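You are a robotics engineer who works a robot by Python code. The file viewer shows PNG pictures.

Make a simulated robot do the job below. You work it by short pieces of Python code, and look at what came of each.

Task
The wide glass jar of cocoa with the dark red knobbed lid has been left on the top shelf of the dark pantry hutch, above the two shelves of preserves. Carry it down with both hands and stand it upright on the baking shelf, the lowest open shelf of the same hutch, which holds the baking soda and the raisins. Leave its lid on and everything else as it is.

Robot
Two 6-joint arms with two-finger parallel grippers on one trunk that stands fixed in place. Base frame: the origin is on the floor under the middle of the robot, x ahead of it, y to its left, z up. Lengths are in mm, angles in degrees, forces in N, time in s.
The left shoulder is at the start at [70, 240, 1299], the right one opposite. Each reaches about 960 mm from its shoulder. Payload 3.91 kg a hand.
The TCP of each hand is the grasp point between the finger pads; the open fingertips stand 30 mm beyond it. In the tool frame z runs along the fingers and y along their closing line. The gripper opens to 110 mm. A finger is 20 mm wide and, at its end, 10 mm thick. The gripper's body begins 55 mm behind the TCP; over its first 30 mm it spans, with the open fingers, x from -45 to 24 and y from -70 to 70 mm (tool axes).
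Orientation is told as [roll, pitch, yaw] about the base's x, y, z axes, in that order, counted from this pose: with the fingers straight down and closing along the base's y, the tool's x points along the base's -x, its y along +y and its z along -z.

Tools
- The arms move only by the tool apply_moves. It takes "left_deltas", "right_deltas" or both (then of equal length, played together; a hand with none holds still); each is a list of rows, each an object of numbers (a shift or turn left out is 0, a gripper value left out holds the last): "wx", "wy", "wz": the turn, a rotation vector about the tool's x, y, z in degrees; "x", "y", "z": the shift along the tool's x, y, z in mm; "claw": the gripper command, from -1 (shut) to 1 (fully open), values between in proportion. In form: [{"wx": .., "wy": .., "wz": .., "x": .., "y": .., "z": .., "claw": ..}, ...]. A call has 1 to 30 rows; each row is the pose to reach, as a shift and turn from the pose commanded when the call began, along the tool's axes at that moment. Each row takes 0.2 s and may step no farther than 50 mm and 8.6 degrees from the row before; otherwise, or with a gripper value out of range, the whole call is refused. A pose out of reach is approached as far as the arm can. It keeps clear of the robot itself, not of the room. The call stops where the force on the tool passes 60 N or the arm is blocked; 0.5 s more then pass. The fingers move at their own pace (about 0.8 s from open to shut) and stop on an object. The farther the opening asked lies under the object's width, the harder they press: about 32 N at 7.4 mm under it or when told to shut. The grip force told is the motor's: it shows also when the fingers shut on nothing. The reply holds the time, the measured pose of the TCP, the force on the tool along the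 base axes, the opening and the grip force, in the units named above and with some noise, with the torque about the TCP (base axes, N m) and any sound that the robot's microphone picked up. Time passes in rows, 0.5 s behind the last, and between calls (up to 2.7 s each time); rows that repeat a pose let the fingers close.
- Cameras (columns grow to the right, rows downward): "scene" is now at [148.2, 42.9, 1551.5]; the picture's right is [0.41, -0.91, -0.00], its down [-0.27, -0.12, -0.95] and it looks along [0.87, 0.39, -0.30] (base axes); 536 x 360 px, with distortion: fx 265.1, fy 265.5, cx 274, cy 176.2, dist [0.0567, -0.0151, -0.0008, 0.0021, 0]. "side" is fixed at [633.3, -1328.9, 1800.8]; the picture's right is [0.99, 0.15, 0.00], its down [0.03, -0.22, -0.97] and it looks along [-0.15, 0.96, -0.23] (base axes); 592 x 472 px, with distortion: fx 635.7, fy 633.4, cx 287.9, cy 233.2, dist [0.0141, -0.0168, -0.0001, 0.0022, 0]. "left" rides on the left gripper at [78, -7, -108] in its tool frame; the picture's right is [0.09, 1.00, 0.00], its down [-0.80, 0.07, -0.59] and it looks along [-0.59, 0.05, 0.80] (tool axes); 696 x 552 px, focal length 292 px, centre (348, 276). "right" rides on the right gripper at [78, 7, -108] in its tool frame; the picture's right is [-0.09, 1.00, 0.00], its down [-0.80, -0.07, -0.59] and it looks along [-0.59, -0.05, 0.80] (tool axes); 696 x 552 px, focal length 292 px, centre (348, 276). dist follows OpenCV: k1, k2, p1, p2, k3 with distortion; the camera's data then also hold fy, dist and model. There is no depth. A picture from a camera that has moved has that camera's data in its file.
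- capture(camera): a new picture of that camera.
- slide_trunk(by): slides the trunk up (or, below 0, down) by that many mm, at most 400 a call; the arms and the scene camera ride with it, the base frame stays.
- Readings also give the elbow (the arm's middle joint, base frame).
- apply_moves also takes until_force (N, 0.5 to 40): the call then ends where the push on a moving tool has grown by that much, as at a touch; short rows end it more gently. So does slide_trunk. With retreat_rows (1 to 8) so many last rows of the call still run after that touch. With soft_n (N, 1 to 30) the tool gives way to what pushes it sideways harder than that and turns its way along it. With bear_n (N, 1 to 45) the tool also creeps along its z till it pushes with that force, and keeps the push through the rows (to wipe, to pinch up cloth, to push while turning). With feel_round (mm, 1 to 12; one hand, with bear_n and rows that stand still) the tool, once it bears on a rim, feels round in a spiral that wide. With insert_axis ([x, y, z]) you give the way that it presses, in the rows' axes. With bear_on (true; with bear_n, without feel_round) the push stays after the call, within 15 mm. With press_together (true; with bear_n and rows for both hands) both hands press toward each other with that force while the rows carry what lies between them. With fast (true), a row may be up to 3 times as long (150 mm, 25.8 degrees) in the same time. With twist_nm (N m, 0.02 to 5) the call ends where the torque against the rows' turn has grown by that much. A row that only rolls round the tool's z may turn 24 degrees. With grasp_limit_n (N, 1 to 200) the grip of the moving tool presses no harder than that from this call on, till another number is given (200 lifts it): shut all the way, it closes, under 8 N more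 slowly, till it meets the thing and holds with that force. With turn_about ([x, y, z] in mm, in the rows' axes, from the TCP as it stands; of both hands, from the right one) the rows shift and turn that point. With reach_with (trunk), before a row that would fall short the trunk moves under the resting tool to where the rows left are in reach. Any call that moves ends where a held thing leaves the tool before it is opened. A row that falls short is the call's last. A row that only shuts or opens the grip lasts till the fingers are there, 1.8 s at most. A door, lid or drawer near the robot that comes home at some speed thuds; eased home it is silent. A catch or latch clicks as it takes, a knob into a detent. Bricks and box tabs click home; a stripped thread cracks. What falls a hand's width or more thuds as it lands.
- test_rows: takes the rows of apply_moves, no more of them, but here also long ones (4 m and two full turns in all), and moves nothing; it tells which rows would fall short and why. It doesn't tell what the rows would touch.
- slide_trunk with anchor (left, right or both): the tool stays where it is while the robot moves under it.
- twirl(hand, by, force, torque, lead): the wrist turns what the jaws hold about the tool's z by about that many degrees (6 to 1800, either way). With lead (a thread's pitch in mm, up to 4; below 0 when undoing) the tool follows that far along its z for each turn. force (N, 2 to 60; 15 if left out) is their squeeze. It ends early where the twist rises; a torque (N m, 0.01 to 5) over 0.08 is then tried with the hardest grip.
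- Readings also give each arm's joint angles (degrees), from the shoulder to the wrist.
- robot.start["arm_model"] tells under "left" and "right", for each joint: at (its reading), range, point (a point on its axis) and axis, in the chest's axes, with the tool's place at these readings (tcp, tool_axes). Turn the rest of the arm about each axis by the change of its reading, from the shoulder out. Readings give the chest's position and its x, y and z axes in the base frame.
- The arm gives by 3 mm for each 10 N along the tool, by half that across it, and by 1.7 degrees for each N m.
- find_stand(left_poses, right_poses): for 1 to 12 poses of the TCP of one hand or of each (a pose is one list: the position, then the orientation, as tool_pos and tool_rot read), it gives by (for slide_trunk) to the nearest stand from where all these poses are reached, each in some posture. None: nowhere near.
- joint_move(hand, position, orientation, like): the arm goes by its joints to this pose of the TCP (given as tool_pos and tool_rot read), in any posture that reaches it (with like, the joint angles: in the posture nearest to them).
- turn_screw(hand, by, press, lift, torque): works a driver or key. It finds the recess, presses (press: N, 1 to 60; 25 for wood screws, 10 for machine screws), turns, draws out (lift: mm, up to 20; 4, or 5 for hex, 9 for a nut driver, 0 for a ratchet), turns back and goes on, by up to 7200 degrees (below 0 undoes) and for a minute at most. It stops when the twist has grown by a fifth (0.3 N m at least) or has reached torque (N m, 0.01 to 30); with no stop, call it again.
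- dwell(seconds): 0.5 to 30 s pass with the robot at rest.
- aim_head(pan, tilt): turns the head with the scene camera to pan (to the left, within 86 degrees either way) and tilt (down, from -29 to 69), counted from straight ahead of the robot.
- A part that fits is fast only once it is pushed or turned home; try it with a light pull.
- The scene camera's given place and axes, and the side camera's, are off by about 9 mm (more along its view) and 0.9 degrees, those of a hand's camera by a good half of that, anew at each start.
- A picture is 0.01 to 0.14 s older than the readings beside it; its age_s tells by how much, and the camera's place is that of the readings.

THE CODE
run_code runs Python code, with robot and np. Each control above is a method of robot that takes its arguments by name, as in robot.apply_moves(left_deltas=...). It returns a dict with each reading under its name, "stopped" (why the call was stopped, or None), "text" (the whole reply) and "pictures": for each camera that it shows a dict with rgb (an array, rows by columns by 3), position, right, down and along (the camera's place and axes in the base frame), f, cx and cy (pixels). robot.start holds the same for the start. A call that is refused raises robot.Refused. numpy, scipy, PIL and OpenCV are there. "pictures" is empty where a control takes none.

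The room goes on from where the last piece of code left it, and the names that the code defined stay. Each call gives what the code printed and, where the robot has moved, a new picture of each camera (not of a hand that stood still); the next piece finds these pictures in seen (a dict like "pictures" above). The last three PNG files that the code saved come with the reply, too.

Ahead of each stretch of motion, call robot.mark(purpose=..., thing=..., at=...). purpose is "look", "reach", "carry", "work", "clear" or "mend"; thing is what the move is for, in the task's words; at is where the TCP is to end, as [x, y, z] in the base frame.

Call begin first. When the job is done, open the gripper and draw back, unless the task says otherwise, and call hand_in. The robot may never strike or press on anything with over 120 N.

Request:
begin()

```text
The code runs in /workdir/runs/start0.
clock: 0.0
left_tool_pos: [352.8, 529.4, 1599.0]
left_tool_rot: [0.0, -0.1, 0.0]
left_force: [-0.7, 0.2, -0.8]
left_moment: [0.01, 0.04, 0.01]
left_grip_width: 109.6
left_finger_force: 0.0
left_joint angles: [10.2, 146.2, 0.0, 75.3, 143.7, -112.2, -8.7]
left_elbow: [29.0, 470.1, 1635.1]
right_tool_pos: [353.0, -529.8, 1438.8]
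right_tool_rot: [0.0, 0.0, 0.0]
right_force: [-0.1, -0.1, 0.3]
right_moment: [-0.04, -0.02, -0.01]
right_grip_width: 109.6
right_finger_force: 0.0
right_joint angles: [20.0, 126.6, 0.0, 101.0, 129.2, -103.2, 9.1]
right_elbow: [4.6, -567.3, 1533.7]
trunk travel left (down, up): [-794.0, 146.0]
chest position: [1.3, -1.2, 1298.4]
chest axes: [[1.0, 0.0, -0.0012], [0.0, 1.0, 0.0002], [0.0012, -0.0002, 1.0]]
head pan, tilt: [24.2, 17.3]
at 0 s; pictures: scene, right, left, side
```

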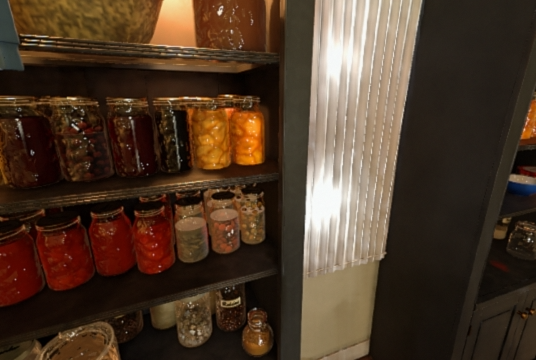

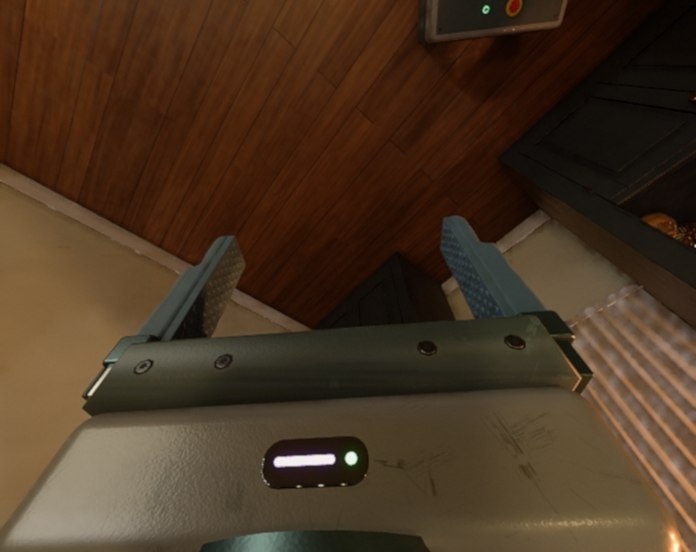

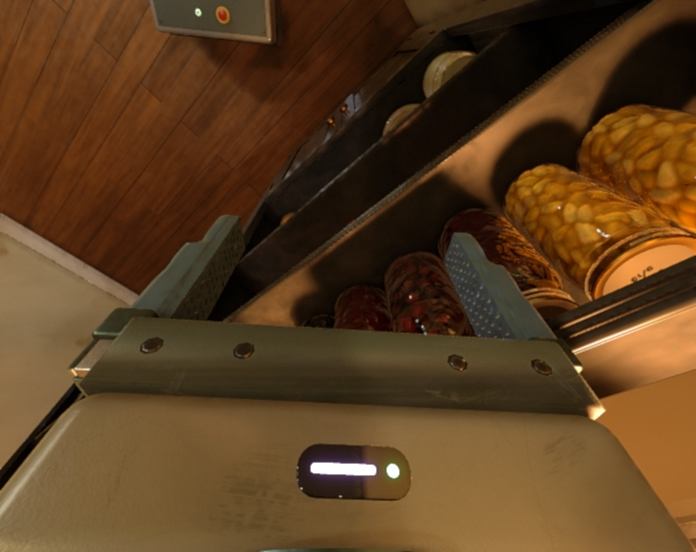

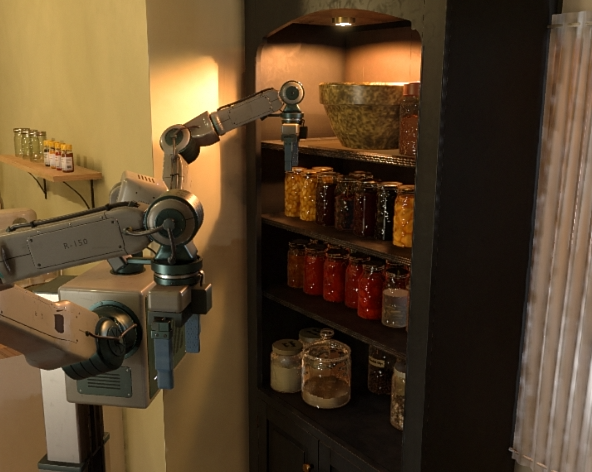

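```python
import numpy as np, cv2, json
from PIL import Image
s=robot.start
print(s.keys())
for k,v in s['pictures'].items():
    print(k,{a:(b if a!='rgb' else b.shape) for a,b in v.items()})
print(s['arm_model'])
def save(p,name,scale=2,crop=None):
    im=Image.fromarray(p['rgb'])
    if crop: im=im.crop(crop)
    im=im.resize((int(im.width*scale),int(im.height*scale)),Image.LANCZOS)
    im.save(name)
save(s['pictures']['scene'],'scene0.png',2.5)
save(s['pictures']['side'],'side0.png',2.5)
```

```text
dict_keys(['stopped', 'text', 'clock', 'left_tool_pos', 'left_tool_rot', 'left_force', 'left_moment', 'left_grip_width', 'left_finger_force', 'left_joint angles', 'left_elbow', 'right_tool_pos', 'right_tool_rot', 'right_force', 'right_moment', 'right_grip_width', 'right_finger_force', 'right_joint angles', 'right_elbow', 'trunk travel left (down, up)', 'chest position', 'chest axes', 'head pan, tilt', 'pictures', 'arm_model'])
scene {'position': array([ 148.2,   42.9, 1551.5]), 'right': array([ 4.095e-01, -9.123e-01, -7.000e-04]), 'down': array([-0.2728, -0.1217, -0.9543]), 'along': array([ 0.8706,  0.391 , -0.2987]), 'f': 265.1, 'cx': 274.0, 'cy': 176.2, 'fy': 265.5, 'dist': array([ 0.0567, -0.0151, -0.0008,  0.0021,  0.    ]), 'model': 'radial', 'age_s': 0.049, 'rgb': (360, 536, 3)}
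right {'position': array([ 275.6, -522.6, 1548.4]), 'right': array([ 8.91e-02,  9.96e-01, -2.00e-04]), 'down': array([ 0.8008, -0.0715,  0.5946]), 'along': array([ 0.5922, -0.0532, -0.804 ]), 'f': 292.5, 'cx': 348.0, 'cy': 276.0, 'age_s': 0.026, 'rgb': (552, 696, 3)}
left {'position': array([ 276.6,  520.9, 1706.7]), 'right': array([-0.088 ,  0.9961,  0.0011]), 'down': array([0.8013, 0.0701, 0.5941]), 'along': array([ 0.5918,  0.0532, -0.8043]), 'f': 292.5, 'cx': 348.0, 'cy': 276.0, 'age_s': 0.056, 'rgb': (552, 696, 3)}
side {'position': array([  633.3, -1328.9,  1800.8]), 'right': array([0.9887, 0.1497, 0.    ]), 'down': array([ 0.0341, -0.2249, -0.9738]), 'along': array([-0.1458,  0.9628, -0.2275]), 'f': 635.7, 'cx': 287.9, 'cy': 233.2, 'fy': 633.4, 'dist': array([ 0.0141, -0.0168, -0.0001,  0.0022,  0.    ]), 'model': 'radial', 'age_s': 0.091, 'rgb': (472, 592, 3)}
{'left': {'at': [10.23, 146.19, 0.0, 75.35, 143.74, -112.23, -8.73], 'range': [[-66.0, 170.0], [-23.0, 147.0], [0.0, 0.0], [2.0, 144.0], [-164.0, 164.0], [-115.0, 115.0], [-172.0, 172.0]], 'point': [[68.4, 166.1, 0.7], [68.4, 240.3, 0.7], [50.1, 308.8, 101.3], [27.2, 468.5, 339.4], [124.6, 495.5, 398.1], [348.4, 530.0, 491.0], [348.5, 530.0, 436.0]], 'axis': [[0.0, -1.0, 0.0002], [0.9839, 0.0, 0.1788], [0.0, 0.0, 0.0], [0.0995, 0.8308, -0.5477], [-0.9143, -0.1408, -0.3798], [0.152, -0.9884, 0.0006], [-0.0017, 0.0003, 1.0]], 'slides': [False, False, False, False, False, False, False], 'tcp': [348.8, 529.9, 301.0], 'tool_axes': [[-1.0, -0.0002, -0.0017], [-0.0002, 1.0, -0.0003], [0.0017, -0.0003, -1.0]]}, 'right': {'at': [19.99, 126.65, 0.0, 101.04, 129.24, -103.15, 9.08], 'range': [[-66.0, 170.0], [-23.0, 147.0], [0.0, 0.0], [2.0, 144.0], [-164.0, 164.0], [-115.0, 115.0], [-172.0, 172.0]], 'point': [[68.4, -165.5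, 0.8], [68.4, -239.7, 0.8], [43.2, -338.4, 69.8], [3.3, -568.6, 237.6], [113.6, -566.6, 276.4], [348.8, -529.0, 332.5], [348.9, -529.0, 277.5]], 'axis': [[0.0, -1.0, 0.0002], [-0.9393, -0.0001, -0.343], [0.0, 0.0, 0.0], [-0.2752, 0.597, 0.7535], [0.9612, 0.1537, 0.2292], [0.1577, -0.9875, 0.0006], [0.0018, -0.0003, -1.0]], 'slides': [False, False, False, False, False, False, False], 'tcp': [349.2, -529.1, 142.5], 'tool_axes': [[-1.0, 0.0, -0.0018], [0.0, 1.0, -0.0003], [0.0018, -0.0003, -1.0]]}}
at 0 s; pictures: scene0.png, side0.png
```

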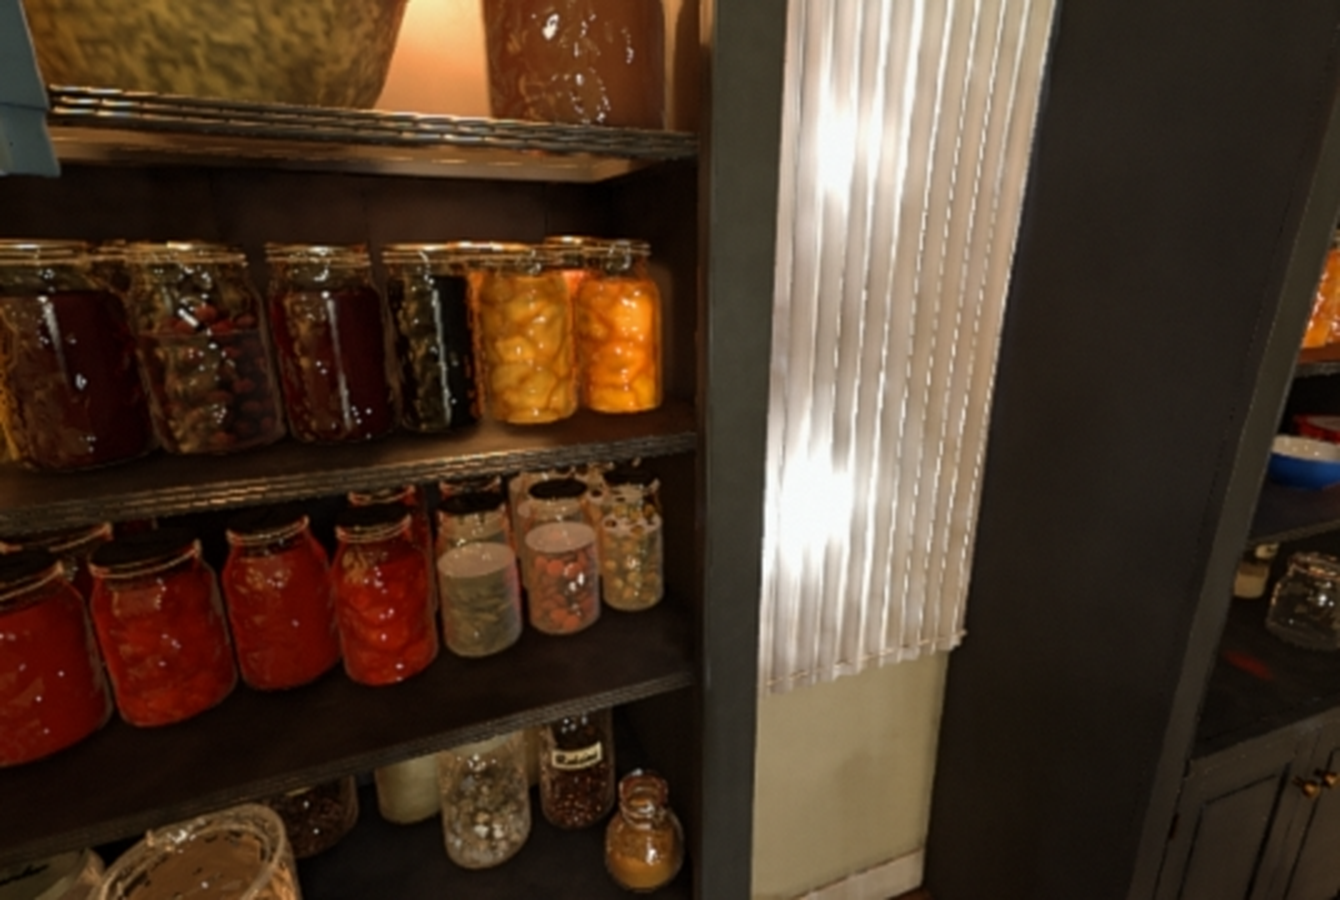

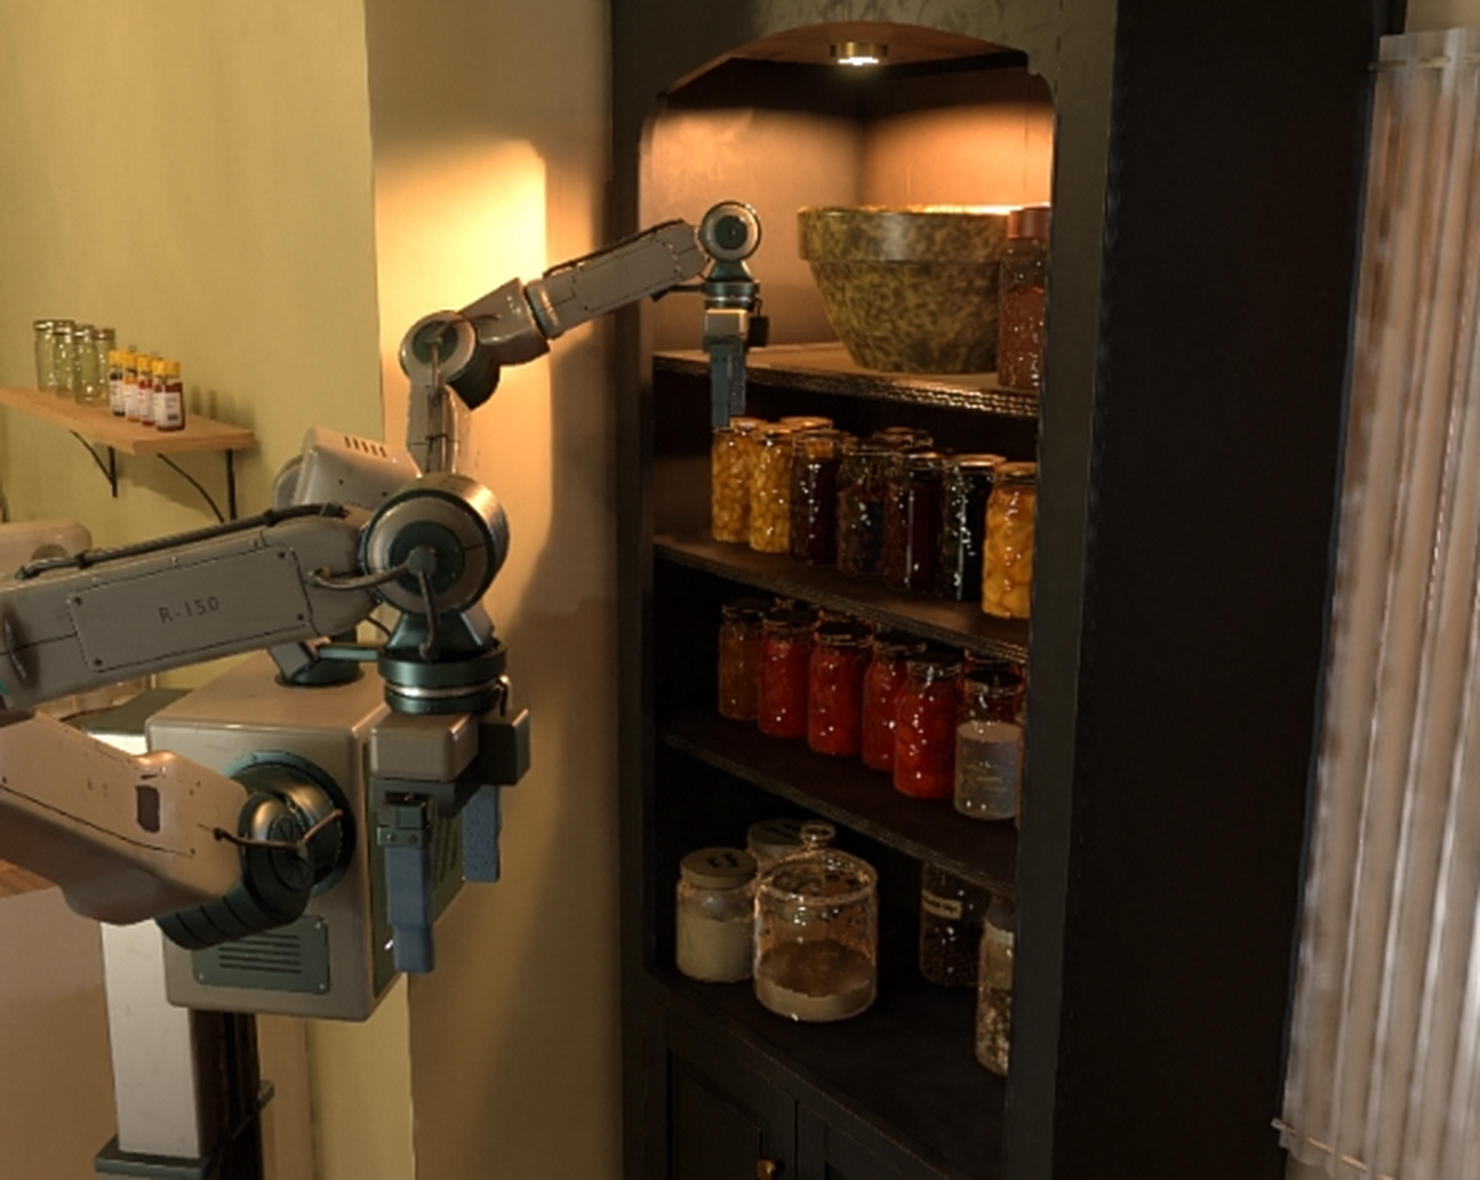

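```python
from scipy.spatial.transform import Rotation as Rot
def ray(p,u,v):
    K=np.array([[p['f'],0,p['cx']],[0,p.get('fy',p['f']),p['cy']],[0,0,1.]])
    d=np.array(p.get('dist',np.zeros(5)),float)
    xy=cv2.undistortPoints(np.array([[[u,v]]],float),K,d)[0,0]
    r=xy[0]*np.array(p['right'])+xy[1]*np.array(p['down'])+np.array(p['along'])
    return np.array(p['position'],float), r/np.linalg.norm(r)
def proj(p,X):
    X=np.atleast_2d(np.array(X,float))-np.array(p['position'])
    c=np.stack([X@np.array(p['right']),X@np.array(p['down']),X@np.array(p['along'])],1)
    K=np.array([[p['f'],0,p['cx']],[0,p.get('fy',p['f']),p['cy']],[0,0,1.]])
    d=np.array(p.get('dist',np.zeros(5)),float)
    return cv2.projectPoints(c,np.zeros(3),np.zeros(3),K,d)[0][:,0,:]
def tri(*rs):
    A=np.zeros((3,3));b=np.zeros(3)
    for o,d in rs:
        M=np.eye(3)-np.outer(d,d);A+=M;b+=M@o
    X=np.linalg.solve(A,b)
    return X,[np.linalg.norm(np.cross(X-o,d)) for o,d in rs]
def onz(p,u,v,z):
    o,d=ray(p,u,v);return o+d*(z-o[2])/d[2]
P0=s['pictures']
robot.mark(purpose="look",thing="jar of cocoa on the top shelf",at=s['right_tool_pos'])
r=robot.aim_head(pan=22,tilt=-12)
print(r['text'])
P1=robot.capture(camera='scene')['pictures']
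save(P1['scene'],'scene1.png',2.5)
```

```text
clock: 1.3
left_tool_pos: [353.2, 529.5, 1599.1]
left_tool_rot: [0.0, 0.0, 0.0]
left_force: [0.8, -0.3, 0.1]
left_moment: [-0.04, -0.02, 0.01]
left_grip_width: 109.6
left_finger_force: 0.0
left_joint angles: [10.1, 146.2, 0.0, 75.3, 143.7, -112.3, -8.8]
left_elbow: [30.7, 468.4, 1638.6]
right_tool_pos: [353.3, -529.6, 1438.7]
right_tool_rot: [0.0, 0.1, 0.0]
right_force: [-0.5, 0.0, -0.4]
right_moment: [0.0, -0.01, 0.01]
right_grip_width: 109.6
right_finger_force: 0.1
right_joint angles: [19.9, 126.7, 0.0, 101.0, 129.3, -103.1, 9.1]
right_elbow: [4.6, -567.3, 1533.7]
trunk travel left (down, up): [-794.0, 146.0]
chest position: [1.4, -1.2, 1298.4]
chest axes: [[1.0, 0.0, -0.0013], [0.0, 1.0, 0.0002], [0.0013, -0.0002, 1.0]]
head pan, tilt: [22.1, -11.9]
at 1 s; pictures: scene, side, scene1.png
```

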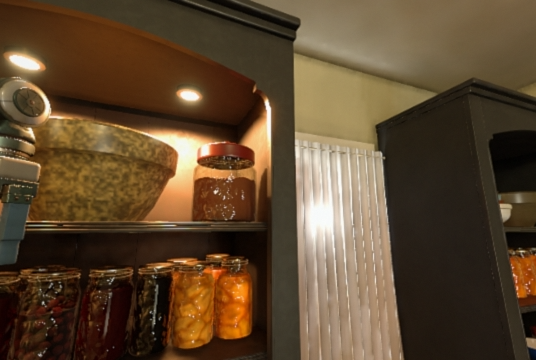

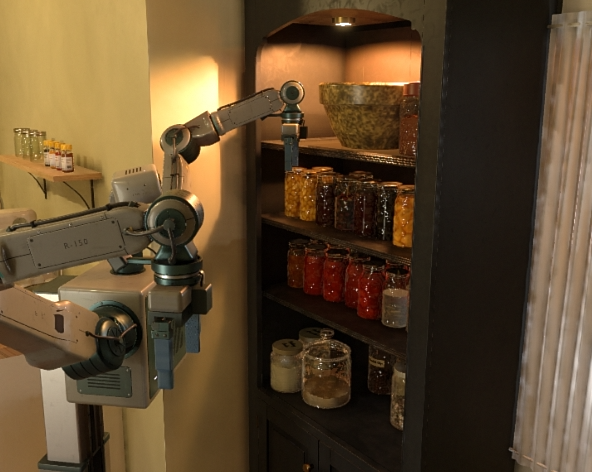

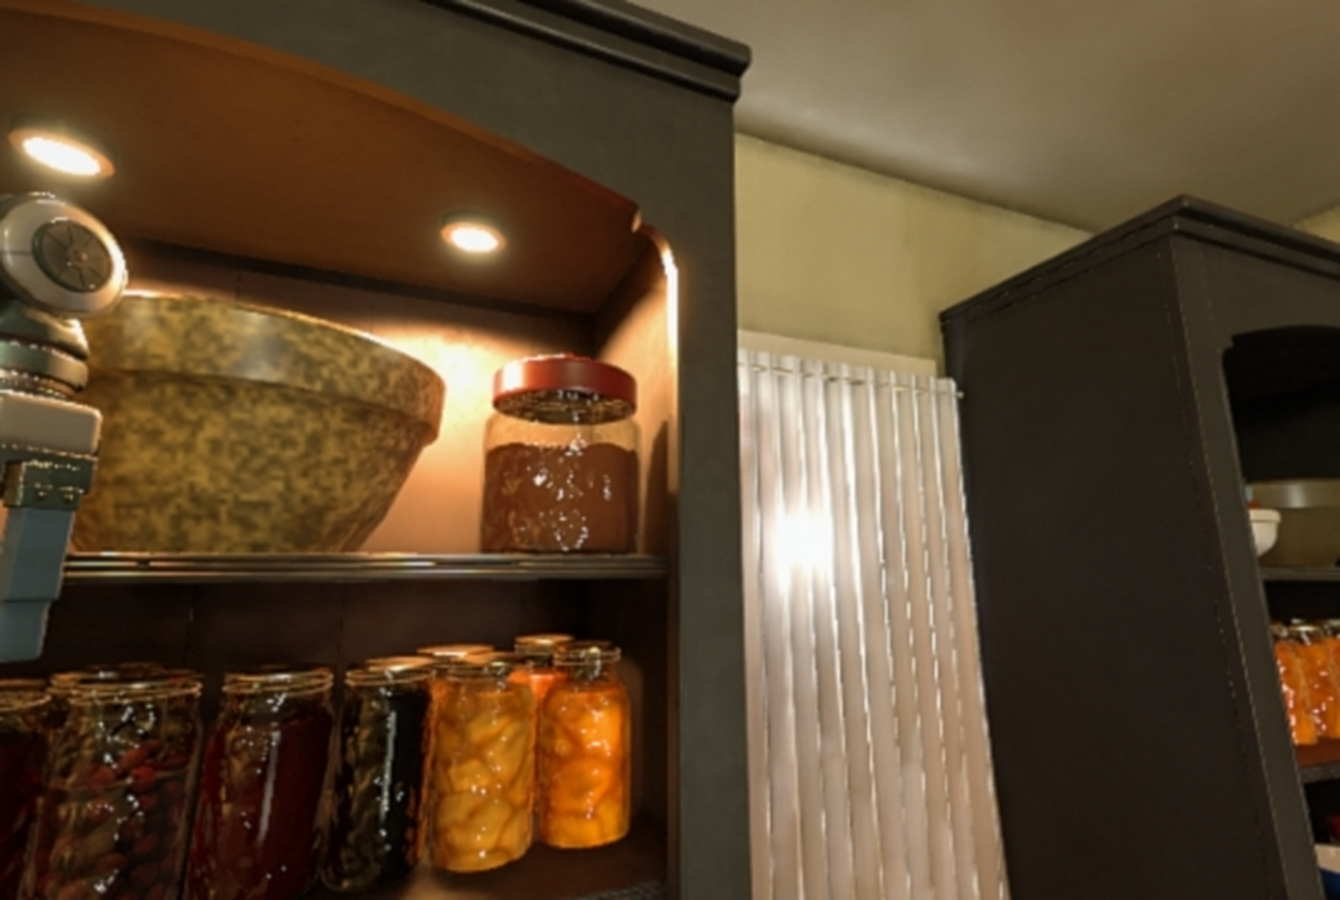

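```python
def avg(cam,n=6):
    ps=[robot.capture(camera=cam)['pictures'][cam] for i in range(n)]
    p=dict(ps[-1]);p['rgb']=np.mean([q['rgb'].astype(float) for q in ps],0).round().astype(np.uint8);return p
from PIL import ImageDraw
def zoom(p,name,crop,scale,gamma=1.0,step=10,pts=None,lines=None):
    a=(255*(p['rgb']/255.)**gamma).astype(np.uint8)
    im=Image.fromarray(a).crop(crop)
    im=im.resize((int(im.width*scale),int(im.height*scale)),Image.BICUBIC)
    d=ImageDraw.Draw(im)
    f=lambda u,v:((u+.5-crop[0])*scale,(v+.5-crop[1])*scale)
    for u in range((crop[0]//step+1)*step,crop[2],step):
        x=f(u,0)[0];d.line([(x,0),(x,8)],fill=(0,255,255));d.text((x+2,8),str(u),fill=(0,255,255))
    for v in range((crop[1]//step+1)*step,crop[3],step):
        y=f(0,v)[1];d.line([(0,y),(8,y)],fill=(0,255,255));d.text((10,y-5),str(v),fill=(0,255,255))
    if pts is not None:
        for q in proj(p,pts):
            x,y=f(*q);d.ellipse([x-2,y-2,x+2,y+2],outline=(0,255,0))
    if lines is not None:
        for L in lines:
            L=np.array(L,float)
            ok=(L-p['position'])@p['along']>20
            q=proj(p,L)
            for i in range(len(L)-1):
                if ok[i] and ok[i+1] and np.abs(q[i:i+2]).max()<3000: d.line([f(*q[i]),f(*q[i+1])],fill=(0,255,0))
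    im.save(name)
S1=avg('scene');D1=avg('side')
print({a:b for a,b in S1.items() if a!='rgb'})
zoom(S1,'a.png',(150,110,310,250),8,0.8)
zoom(D1,'b.png',(300,50,460,190),8,0.7)
zoom(D1,'c.png',(240,260,460,472),6,0.5)
```

```text
{'position': array([ 140.5,   35.5, 1603.9]), 'right': array([ 3.755e-01, -9.268e-01, -7.000e-04]), 'down': array([ 0.1896,  0.0776, -0.9788]), 'along': array([0.9072, 0.3674, 0.2049]), 'f': 265.1, 'cx': 274.0, 'cy': 176.2, 'fy': 265.5, 'dist': array([ 0.0567, -0.0151, -0.0008,  0.0021,  0.    ]), 'model': 'radial', 'age_s': 0.025}
at 1 s; pictures: a.png, b.png, c.png
```

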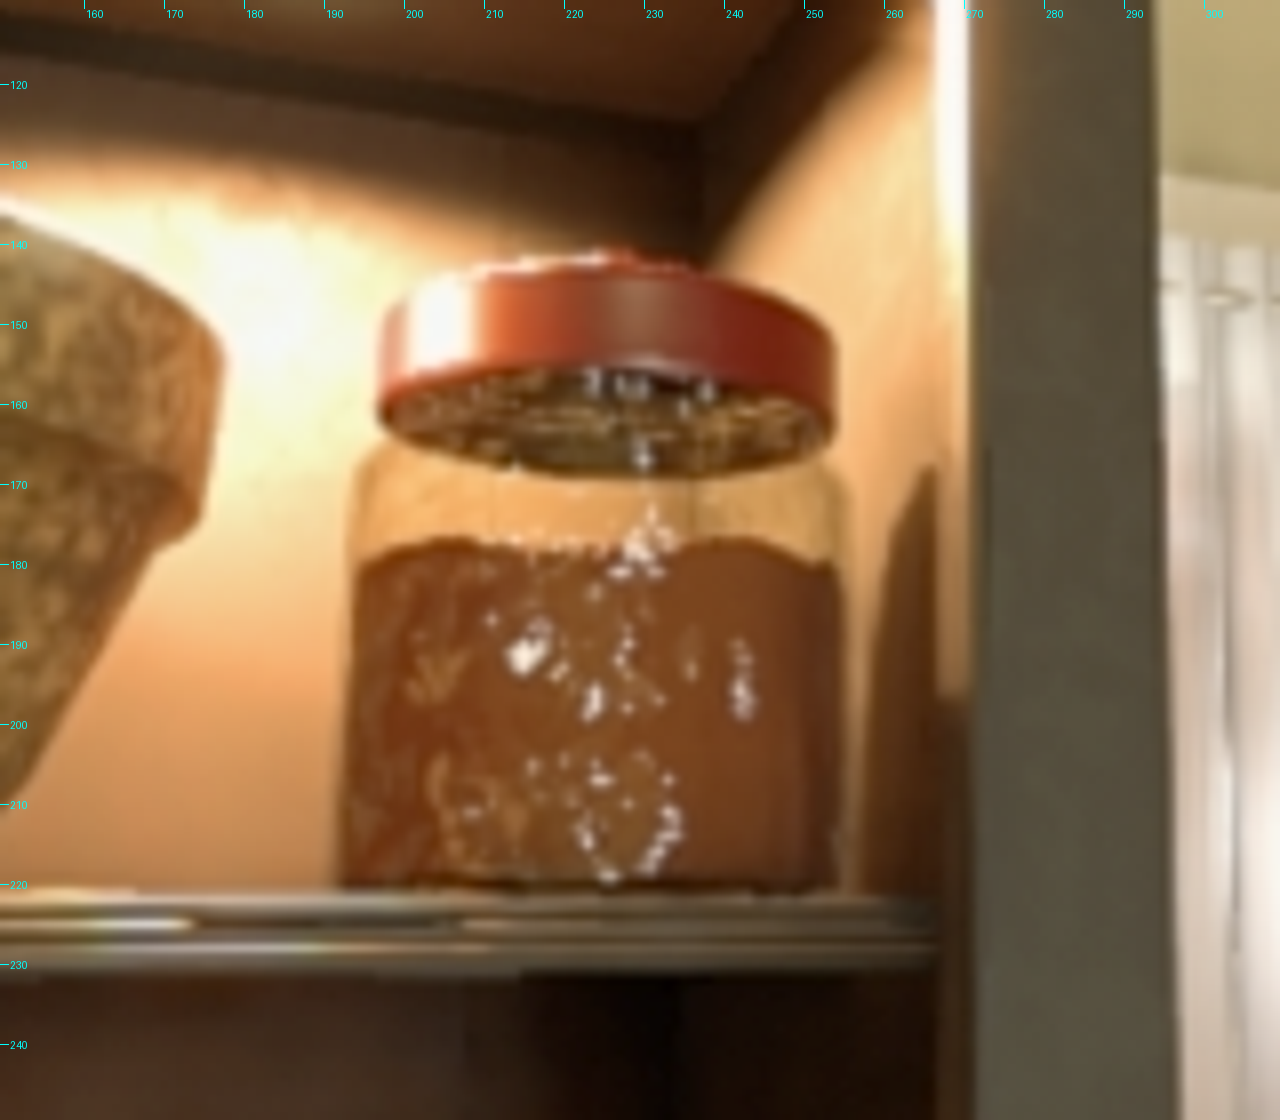

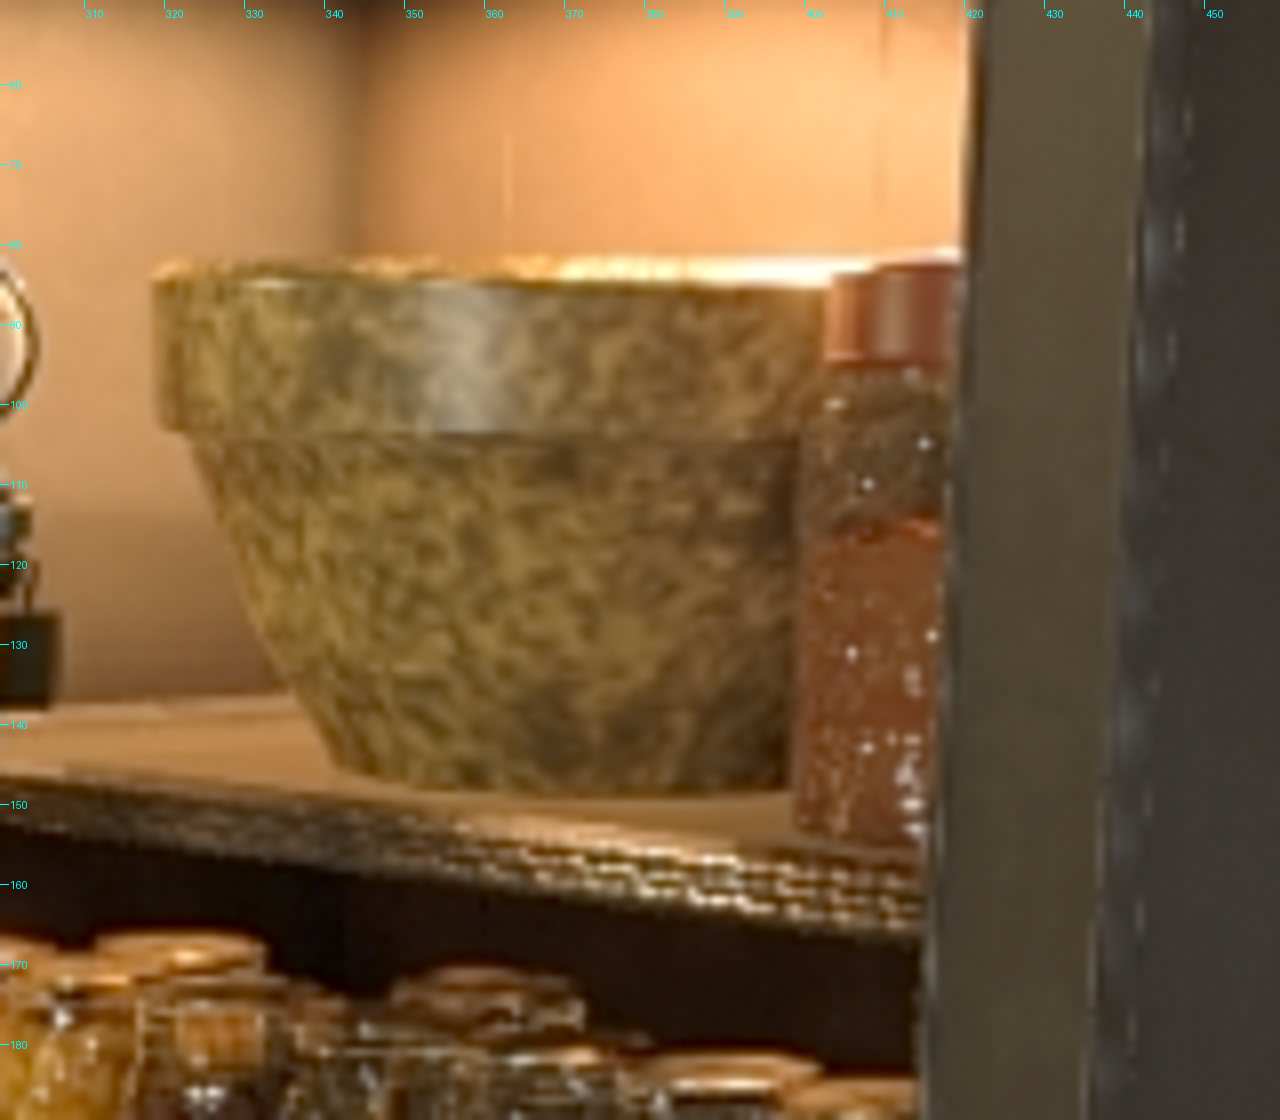

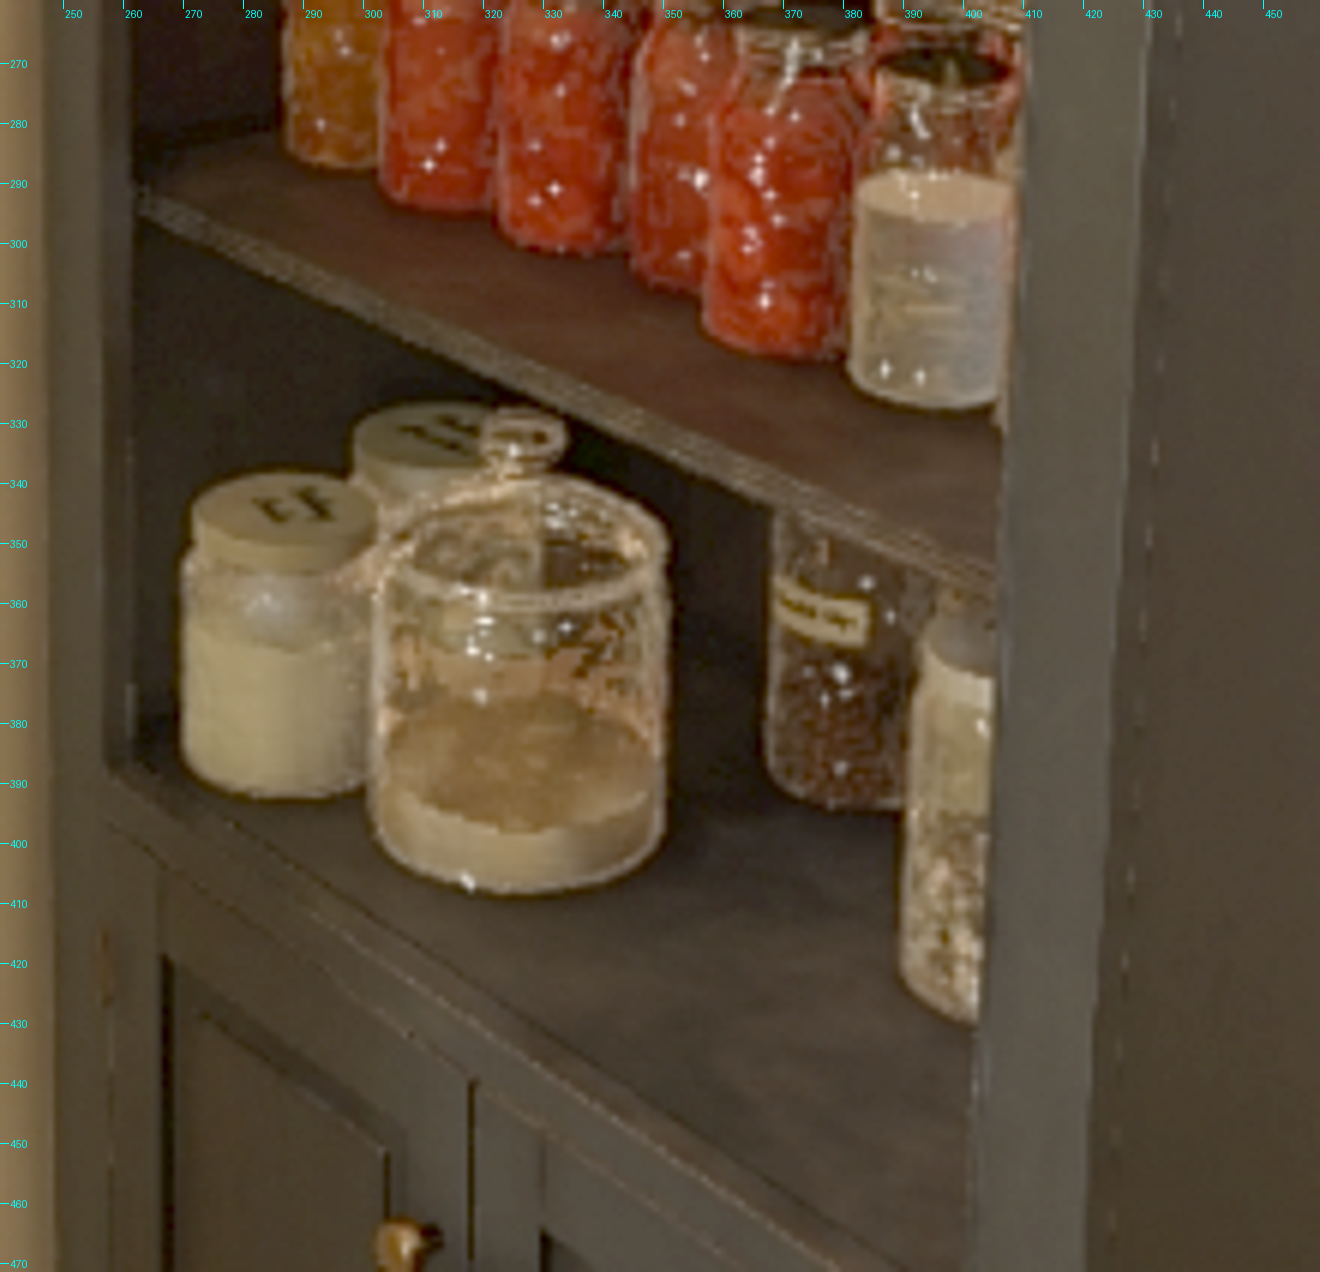

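```python
robot.mark(purpose="look",thing="baking shelf",at=s['right_tool_pos'])
r=robot.aim_head(pan=42,tilt=45)
S2=avg('scene')
print({a:b for a,b in S2.items() if a!='rgb'})
zoom(S2,'a.png',(0,0,536,360),3,0.55,step=20)
zoom(P0['scene'],'b.png',(0,0,536,360),3,0.55,step=20)
zoom(S1,'c.png',(0,0,536,360),3,0.55,step=20)
```

```text
{'position': array([ 119. ,   60.2, 1503.3]), 'right': array([ 0.6696, -0.7427, -0.001 ]), 'down': array([-0.5261, -0.4733, -0.7065]), 'along': array([ 0.5243,  0.4737, -0.7077]), 'f': 265.1, 'cx': 274.0, 'cy': 176.2, 'fy': 265.5, 'dist': array([ 0.0567, -0.0151, -0.0008,  0.0021,  0.    ]), 'model': 'radial', 'age_s': 0.022}
at 3 s; pictures: scene, side, a.png, b.png, c.png
```

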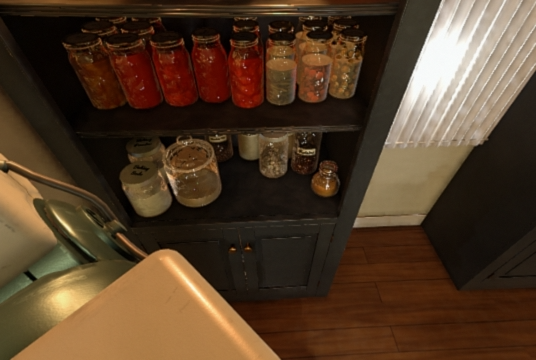

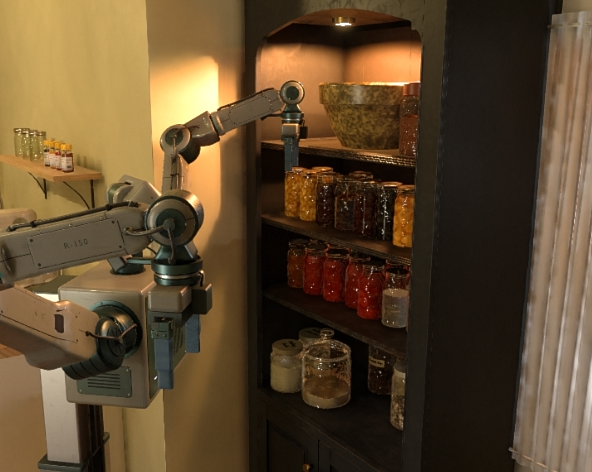

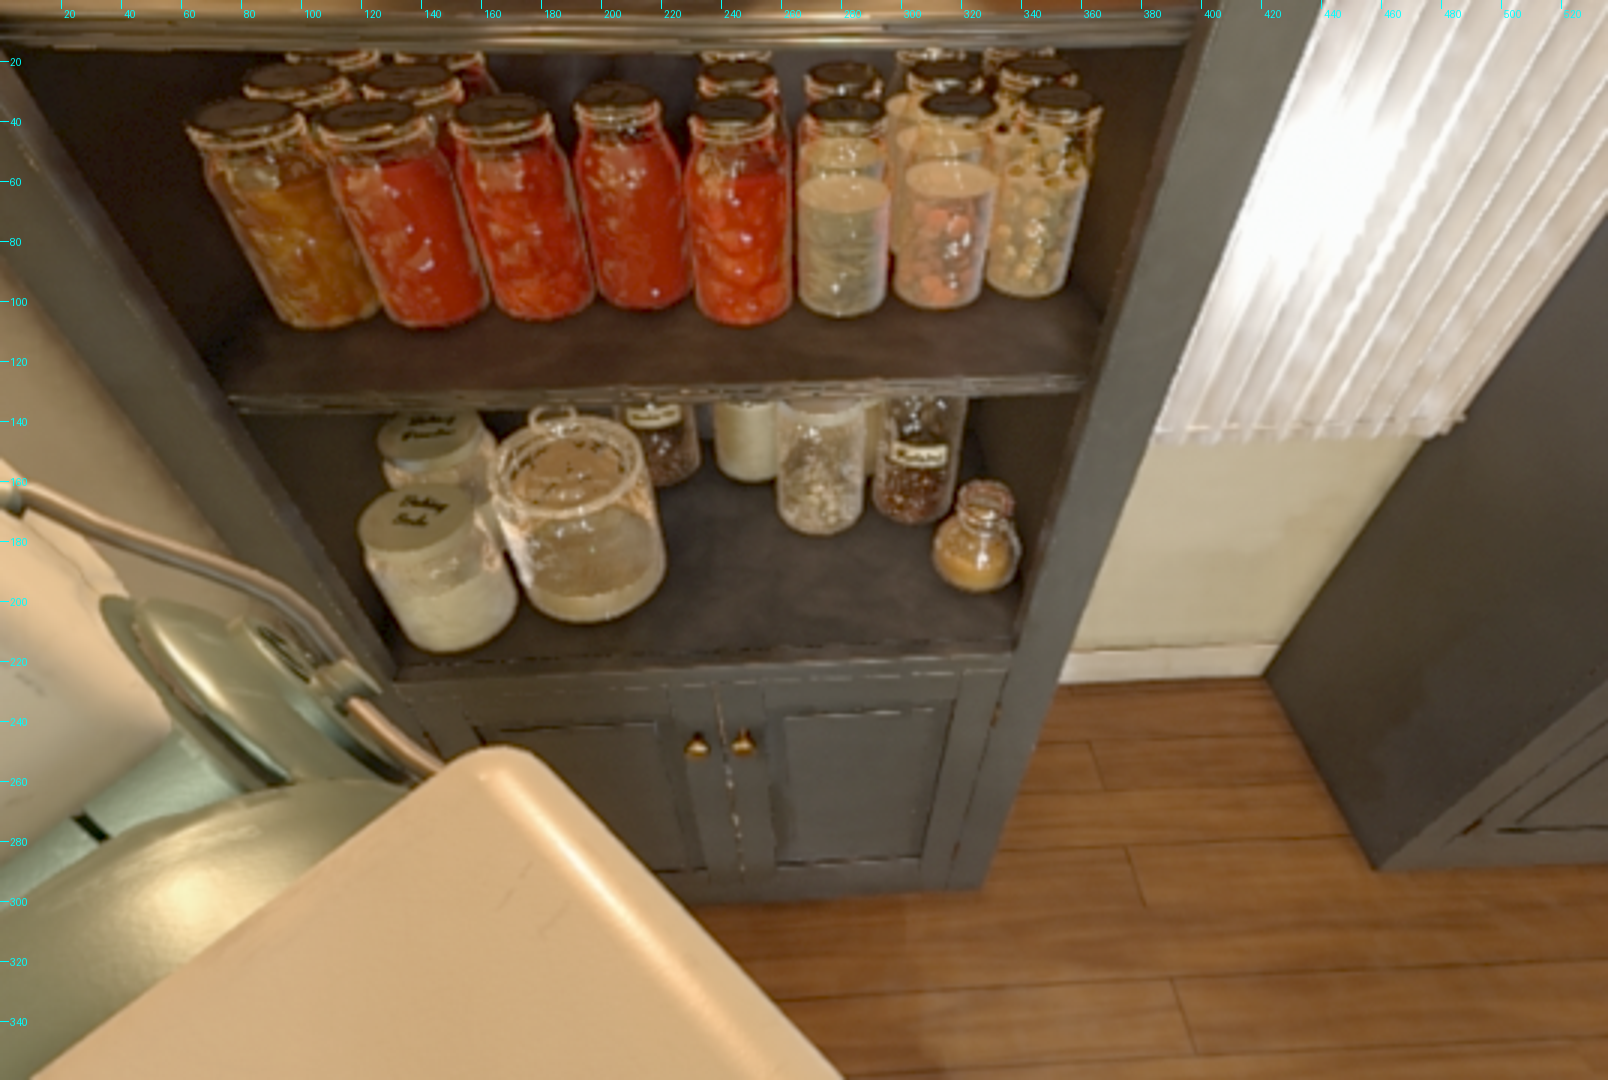

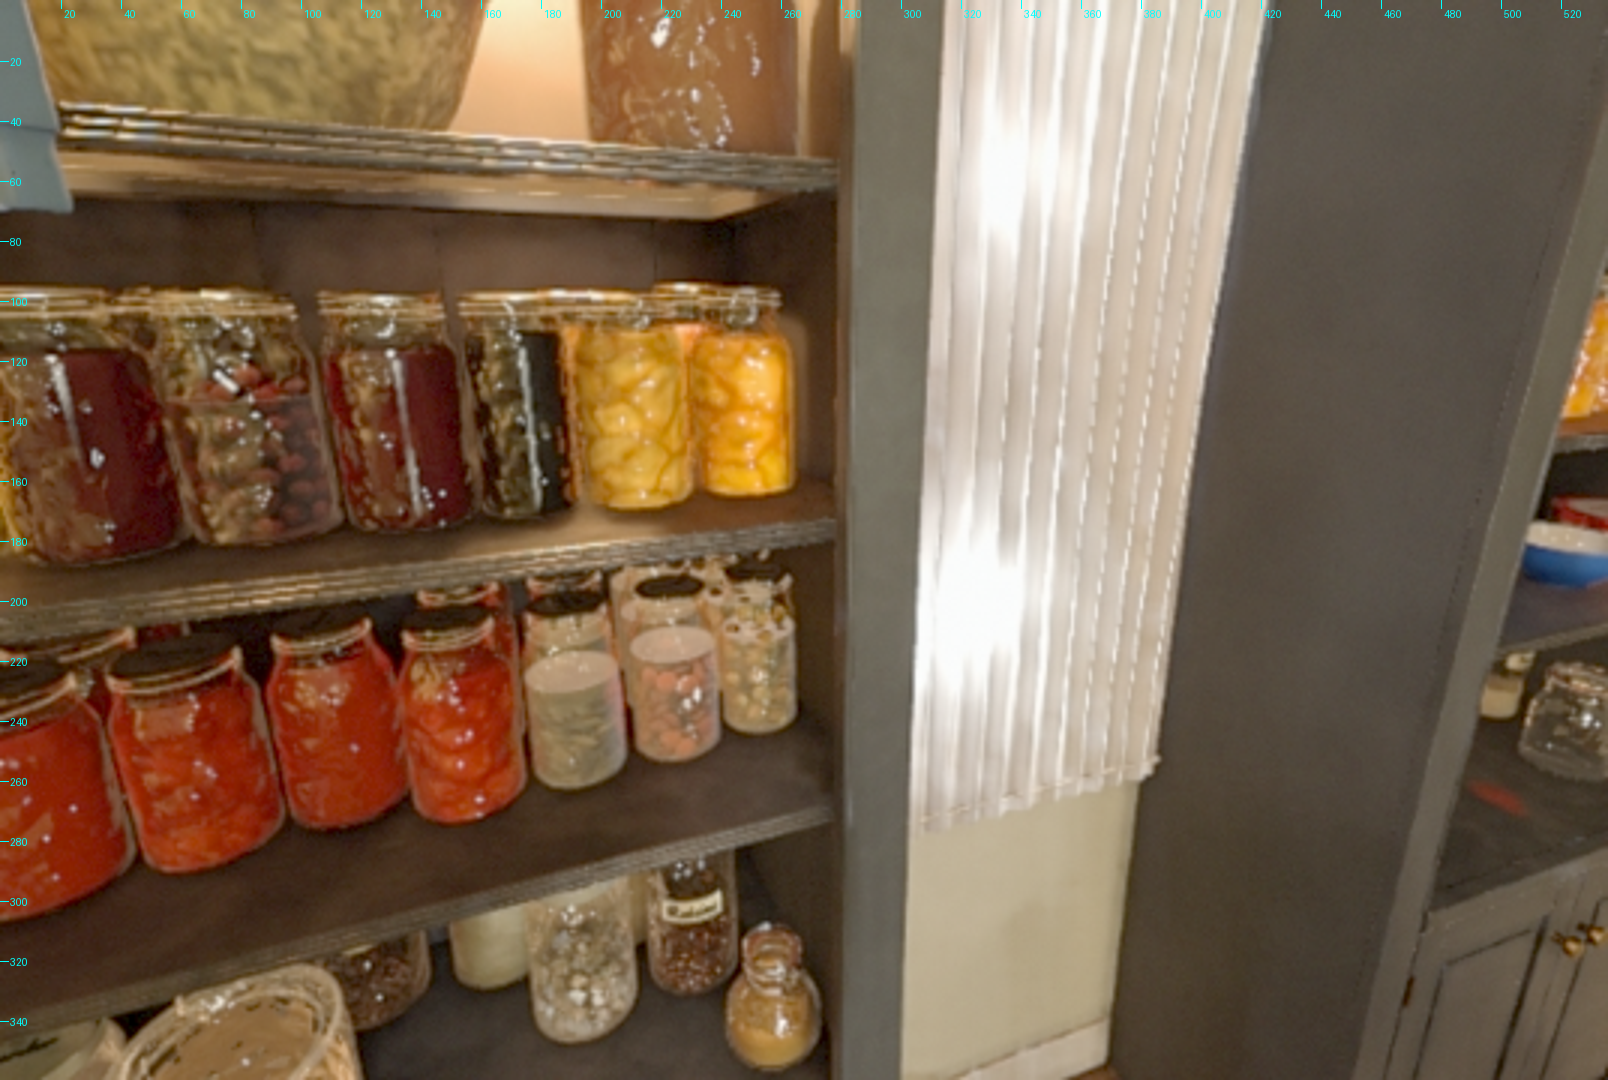

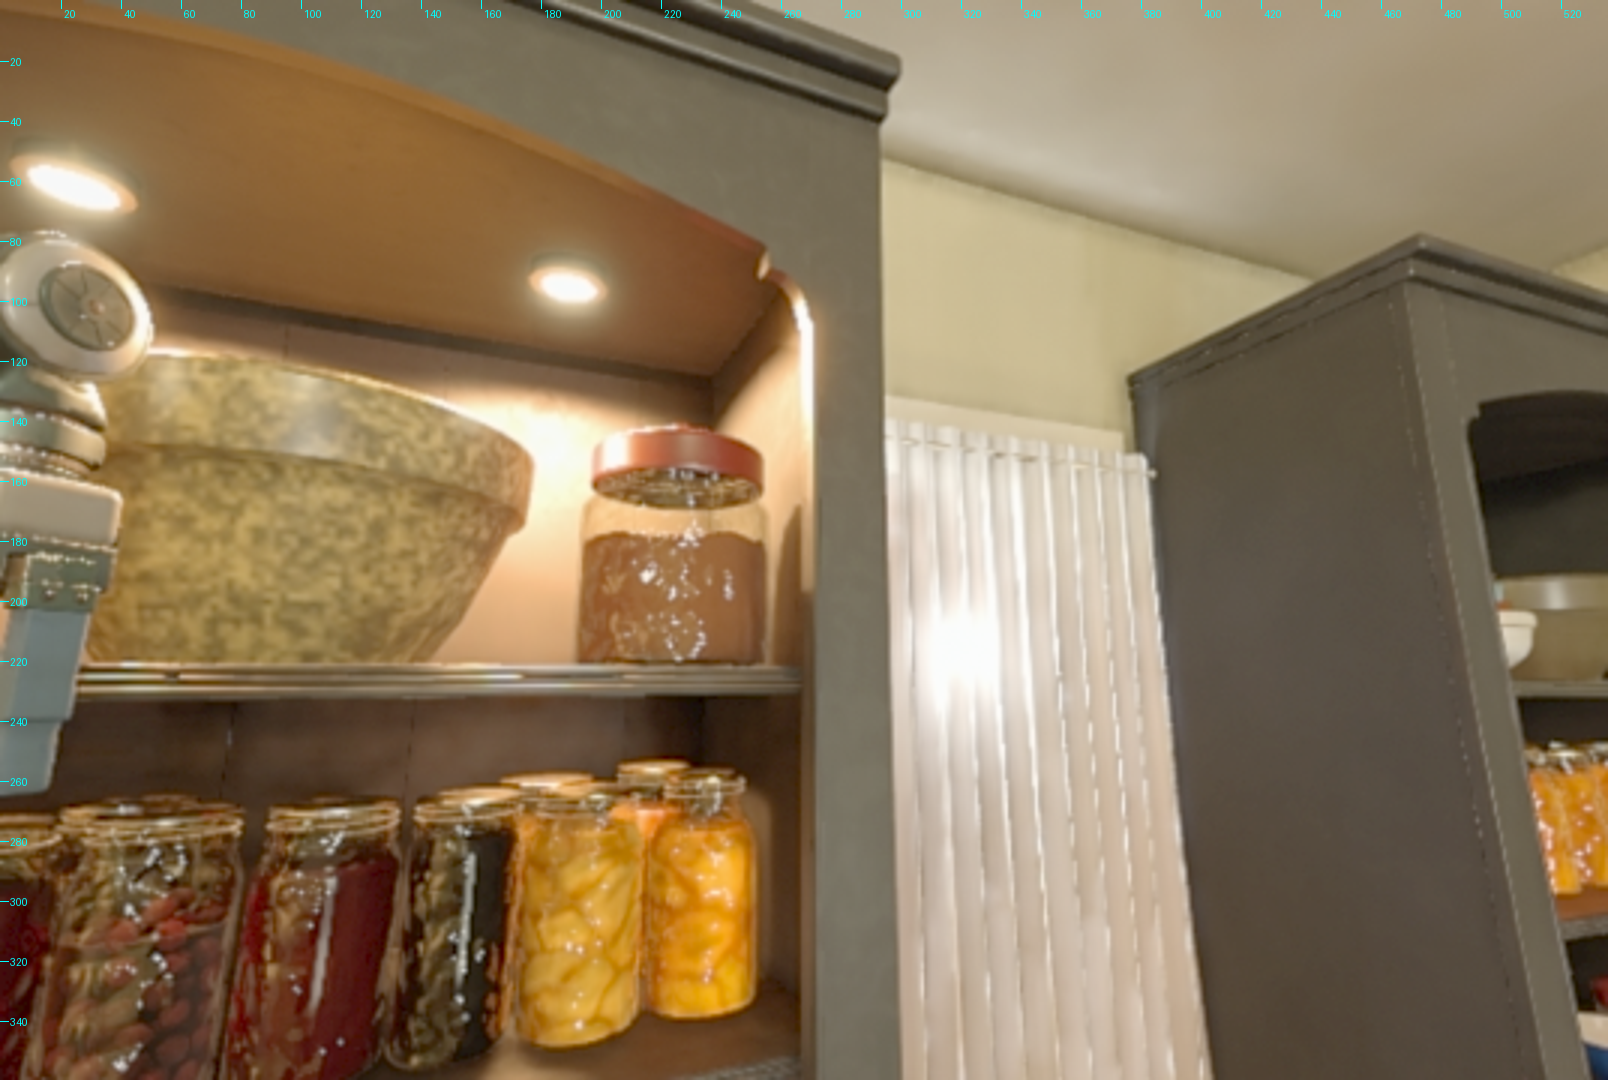

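```python
np.set_printoptions(precision=1,suppress=True,linewidth=150)
S0=P0['scene']
for n,a,b in [('knob',(S2,231.8,248.5),(306.5,467)),('sh2L',(S2,76.2,131.8),(262,292)),('botL',(S2,127,227),(257.3,388)),('gknob',(S2,184,138),(326.5,332)),('notch',(S1,254.5,81.2),(410.3,20.7)),('light',(S1,24.5,62.2),(343,23.5)),('soda lid',(S2,138.5,173),(287,345.5)),('pick',(S2,280.5,63.5),(395.5,292)),('pick0',(S0,190,222.5),(395.5,292))]:
    print(n,tri(ray(*a),ray(D1,*b)))
print(onz(S2,326.8,295.5,0),onz(S2,235,301,0),onz(S2,353,228,0),onz(S2,420,224.5,0))
zoom(D1,'a.png',(240,60,340,180),10,0.7,pts=[[353,529.5,1599],[353,529.5+60,1569],[353,529.5-60,1569],[353,529.5,1789]])
zoom(D1,'b.png',(120,180,240,400),6,0.7,pts=[[353,-529.6,1438.7],[353,-529.6+60,1408.7],[353,-529.6-60,1408.7],[353,-529.6,1628.7]])
zoom(D1,'c.png',(230,0,470,280),5,0.5)
```

```text
knob (array([410.3, 549.4, 554.7]), [np.float64(0.8379516026685611), np.float64(0.8379516026684554)])
sh2L (array([ 206.5,  871.4, 1058.4]), [np.float64(5.619679829554537), np.float64(5.619679829554825)])
botL (array([181.5, 844.2, 674.5]), [np.float64(5.570905286371785), np.float64(5.57090528637162)])
gknob (array([454.4, 774.5, 952.6]), [np.float64(3.681616414911359), np.float64(3.6816164149119666)])
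notch (array([ 678. ,  303.4, 1958.8]), [np.float64(8.869285140415885), np.float64(8.86928514041625)])
light (array([ 477.2,  828.9, 2004.3]), [np.float64(12.93168194840605), np.float64(12.931681948406158)])
soda lid (array([298.2, 857.4, 852.2]), [np.float64(0.6969111999989093), np.float64(0.6969111999991522)])
pick (array([ 682.2,  544. , 1192.2]), [np.float64(6.649097496263906), np.float64(6.649097496264148)])
pick0 (array([ 682.3,  549.1, 1188.8]), [np.float64(5.011198494904843), np.float64(5.0111984949047725)])
[740.2 233.7   0. ] [383.  585.5   0. ] [1222.6  349.5    0. ] [1545.2   38.7    0. ]
at 3 s; pictures: a.png, b.png, c.png
```

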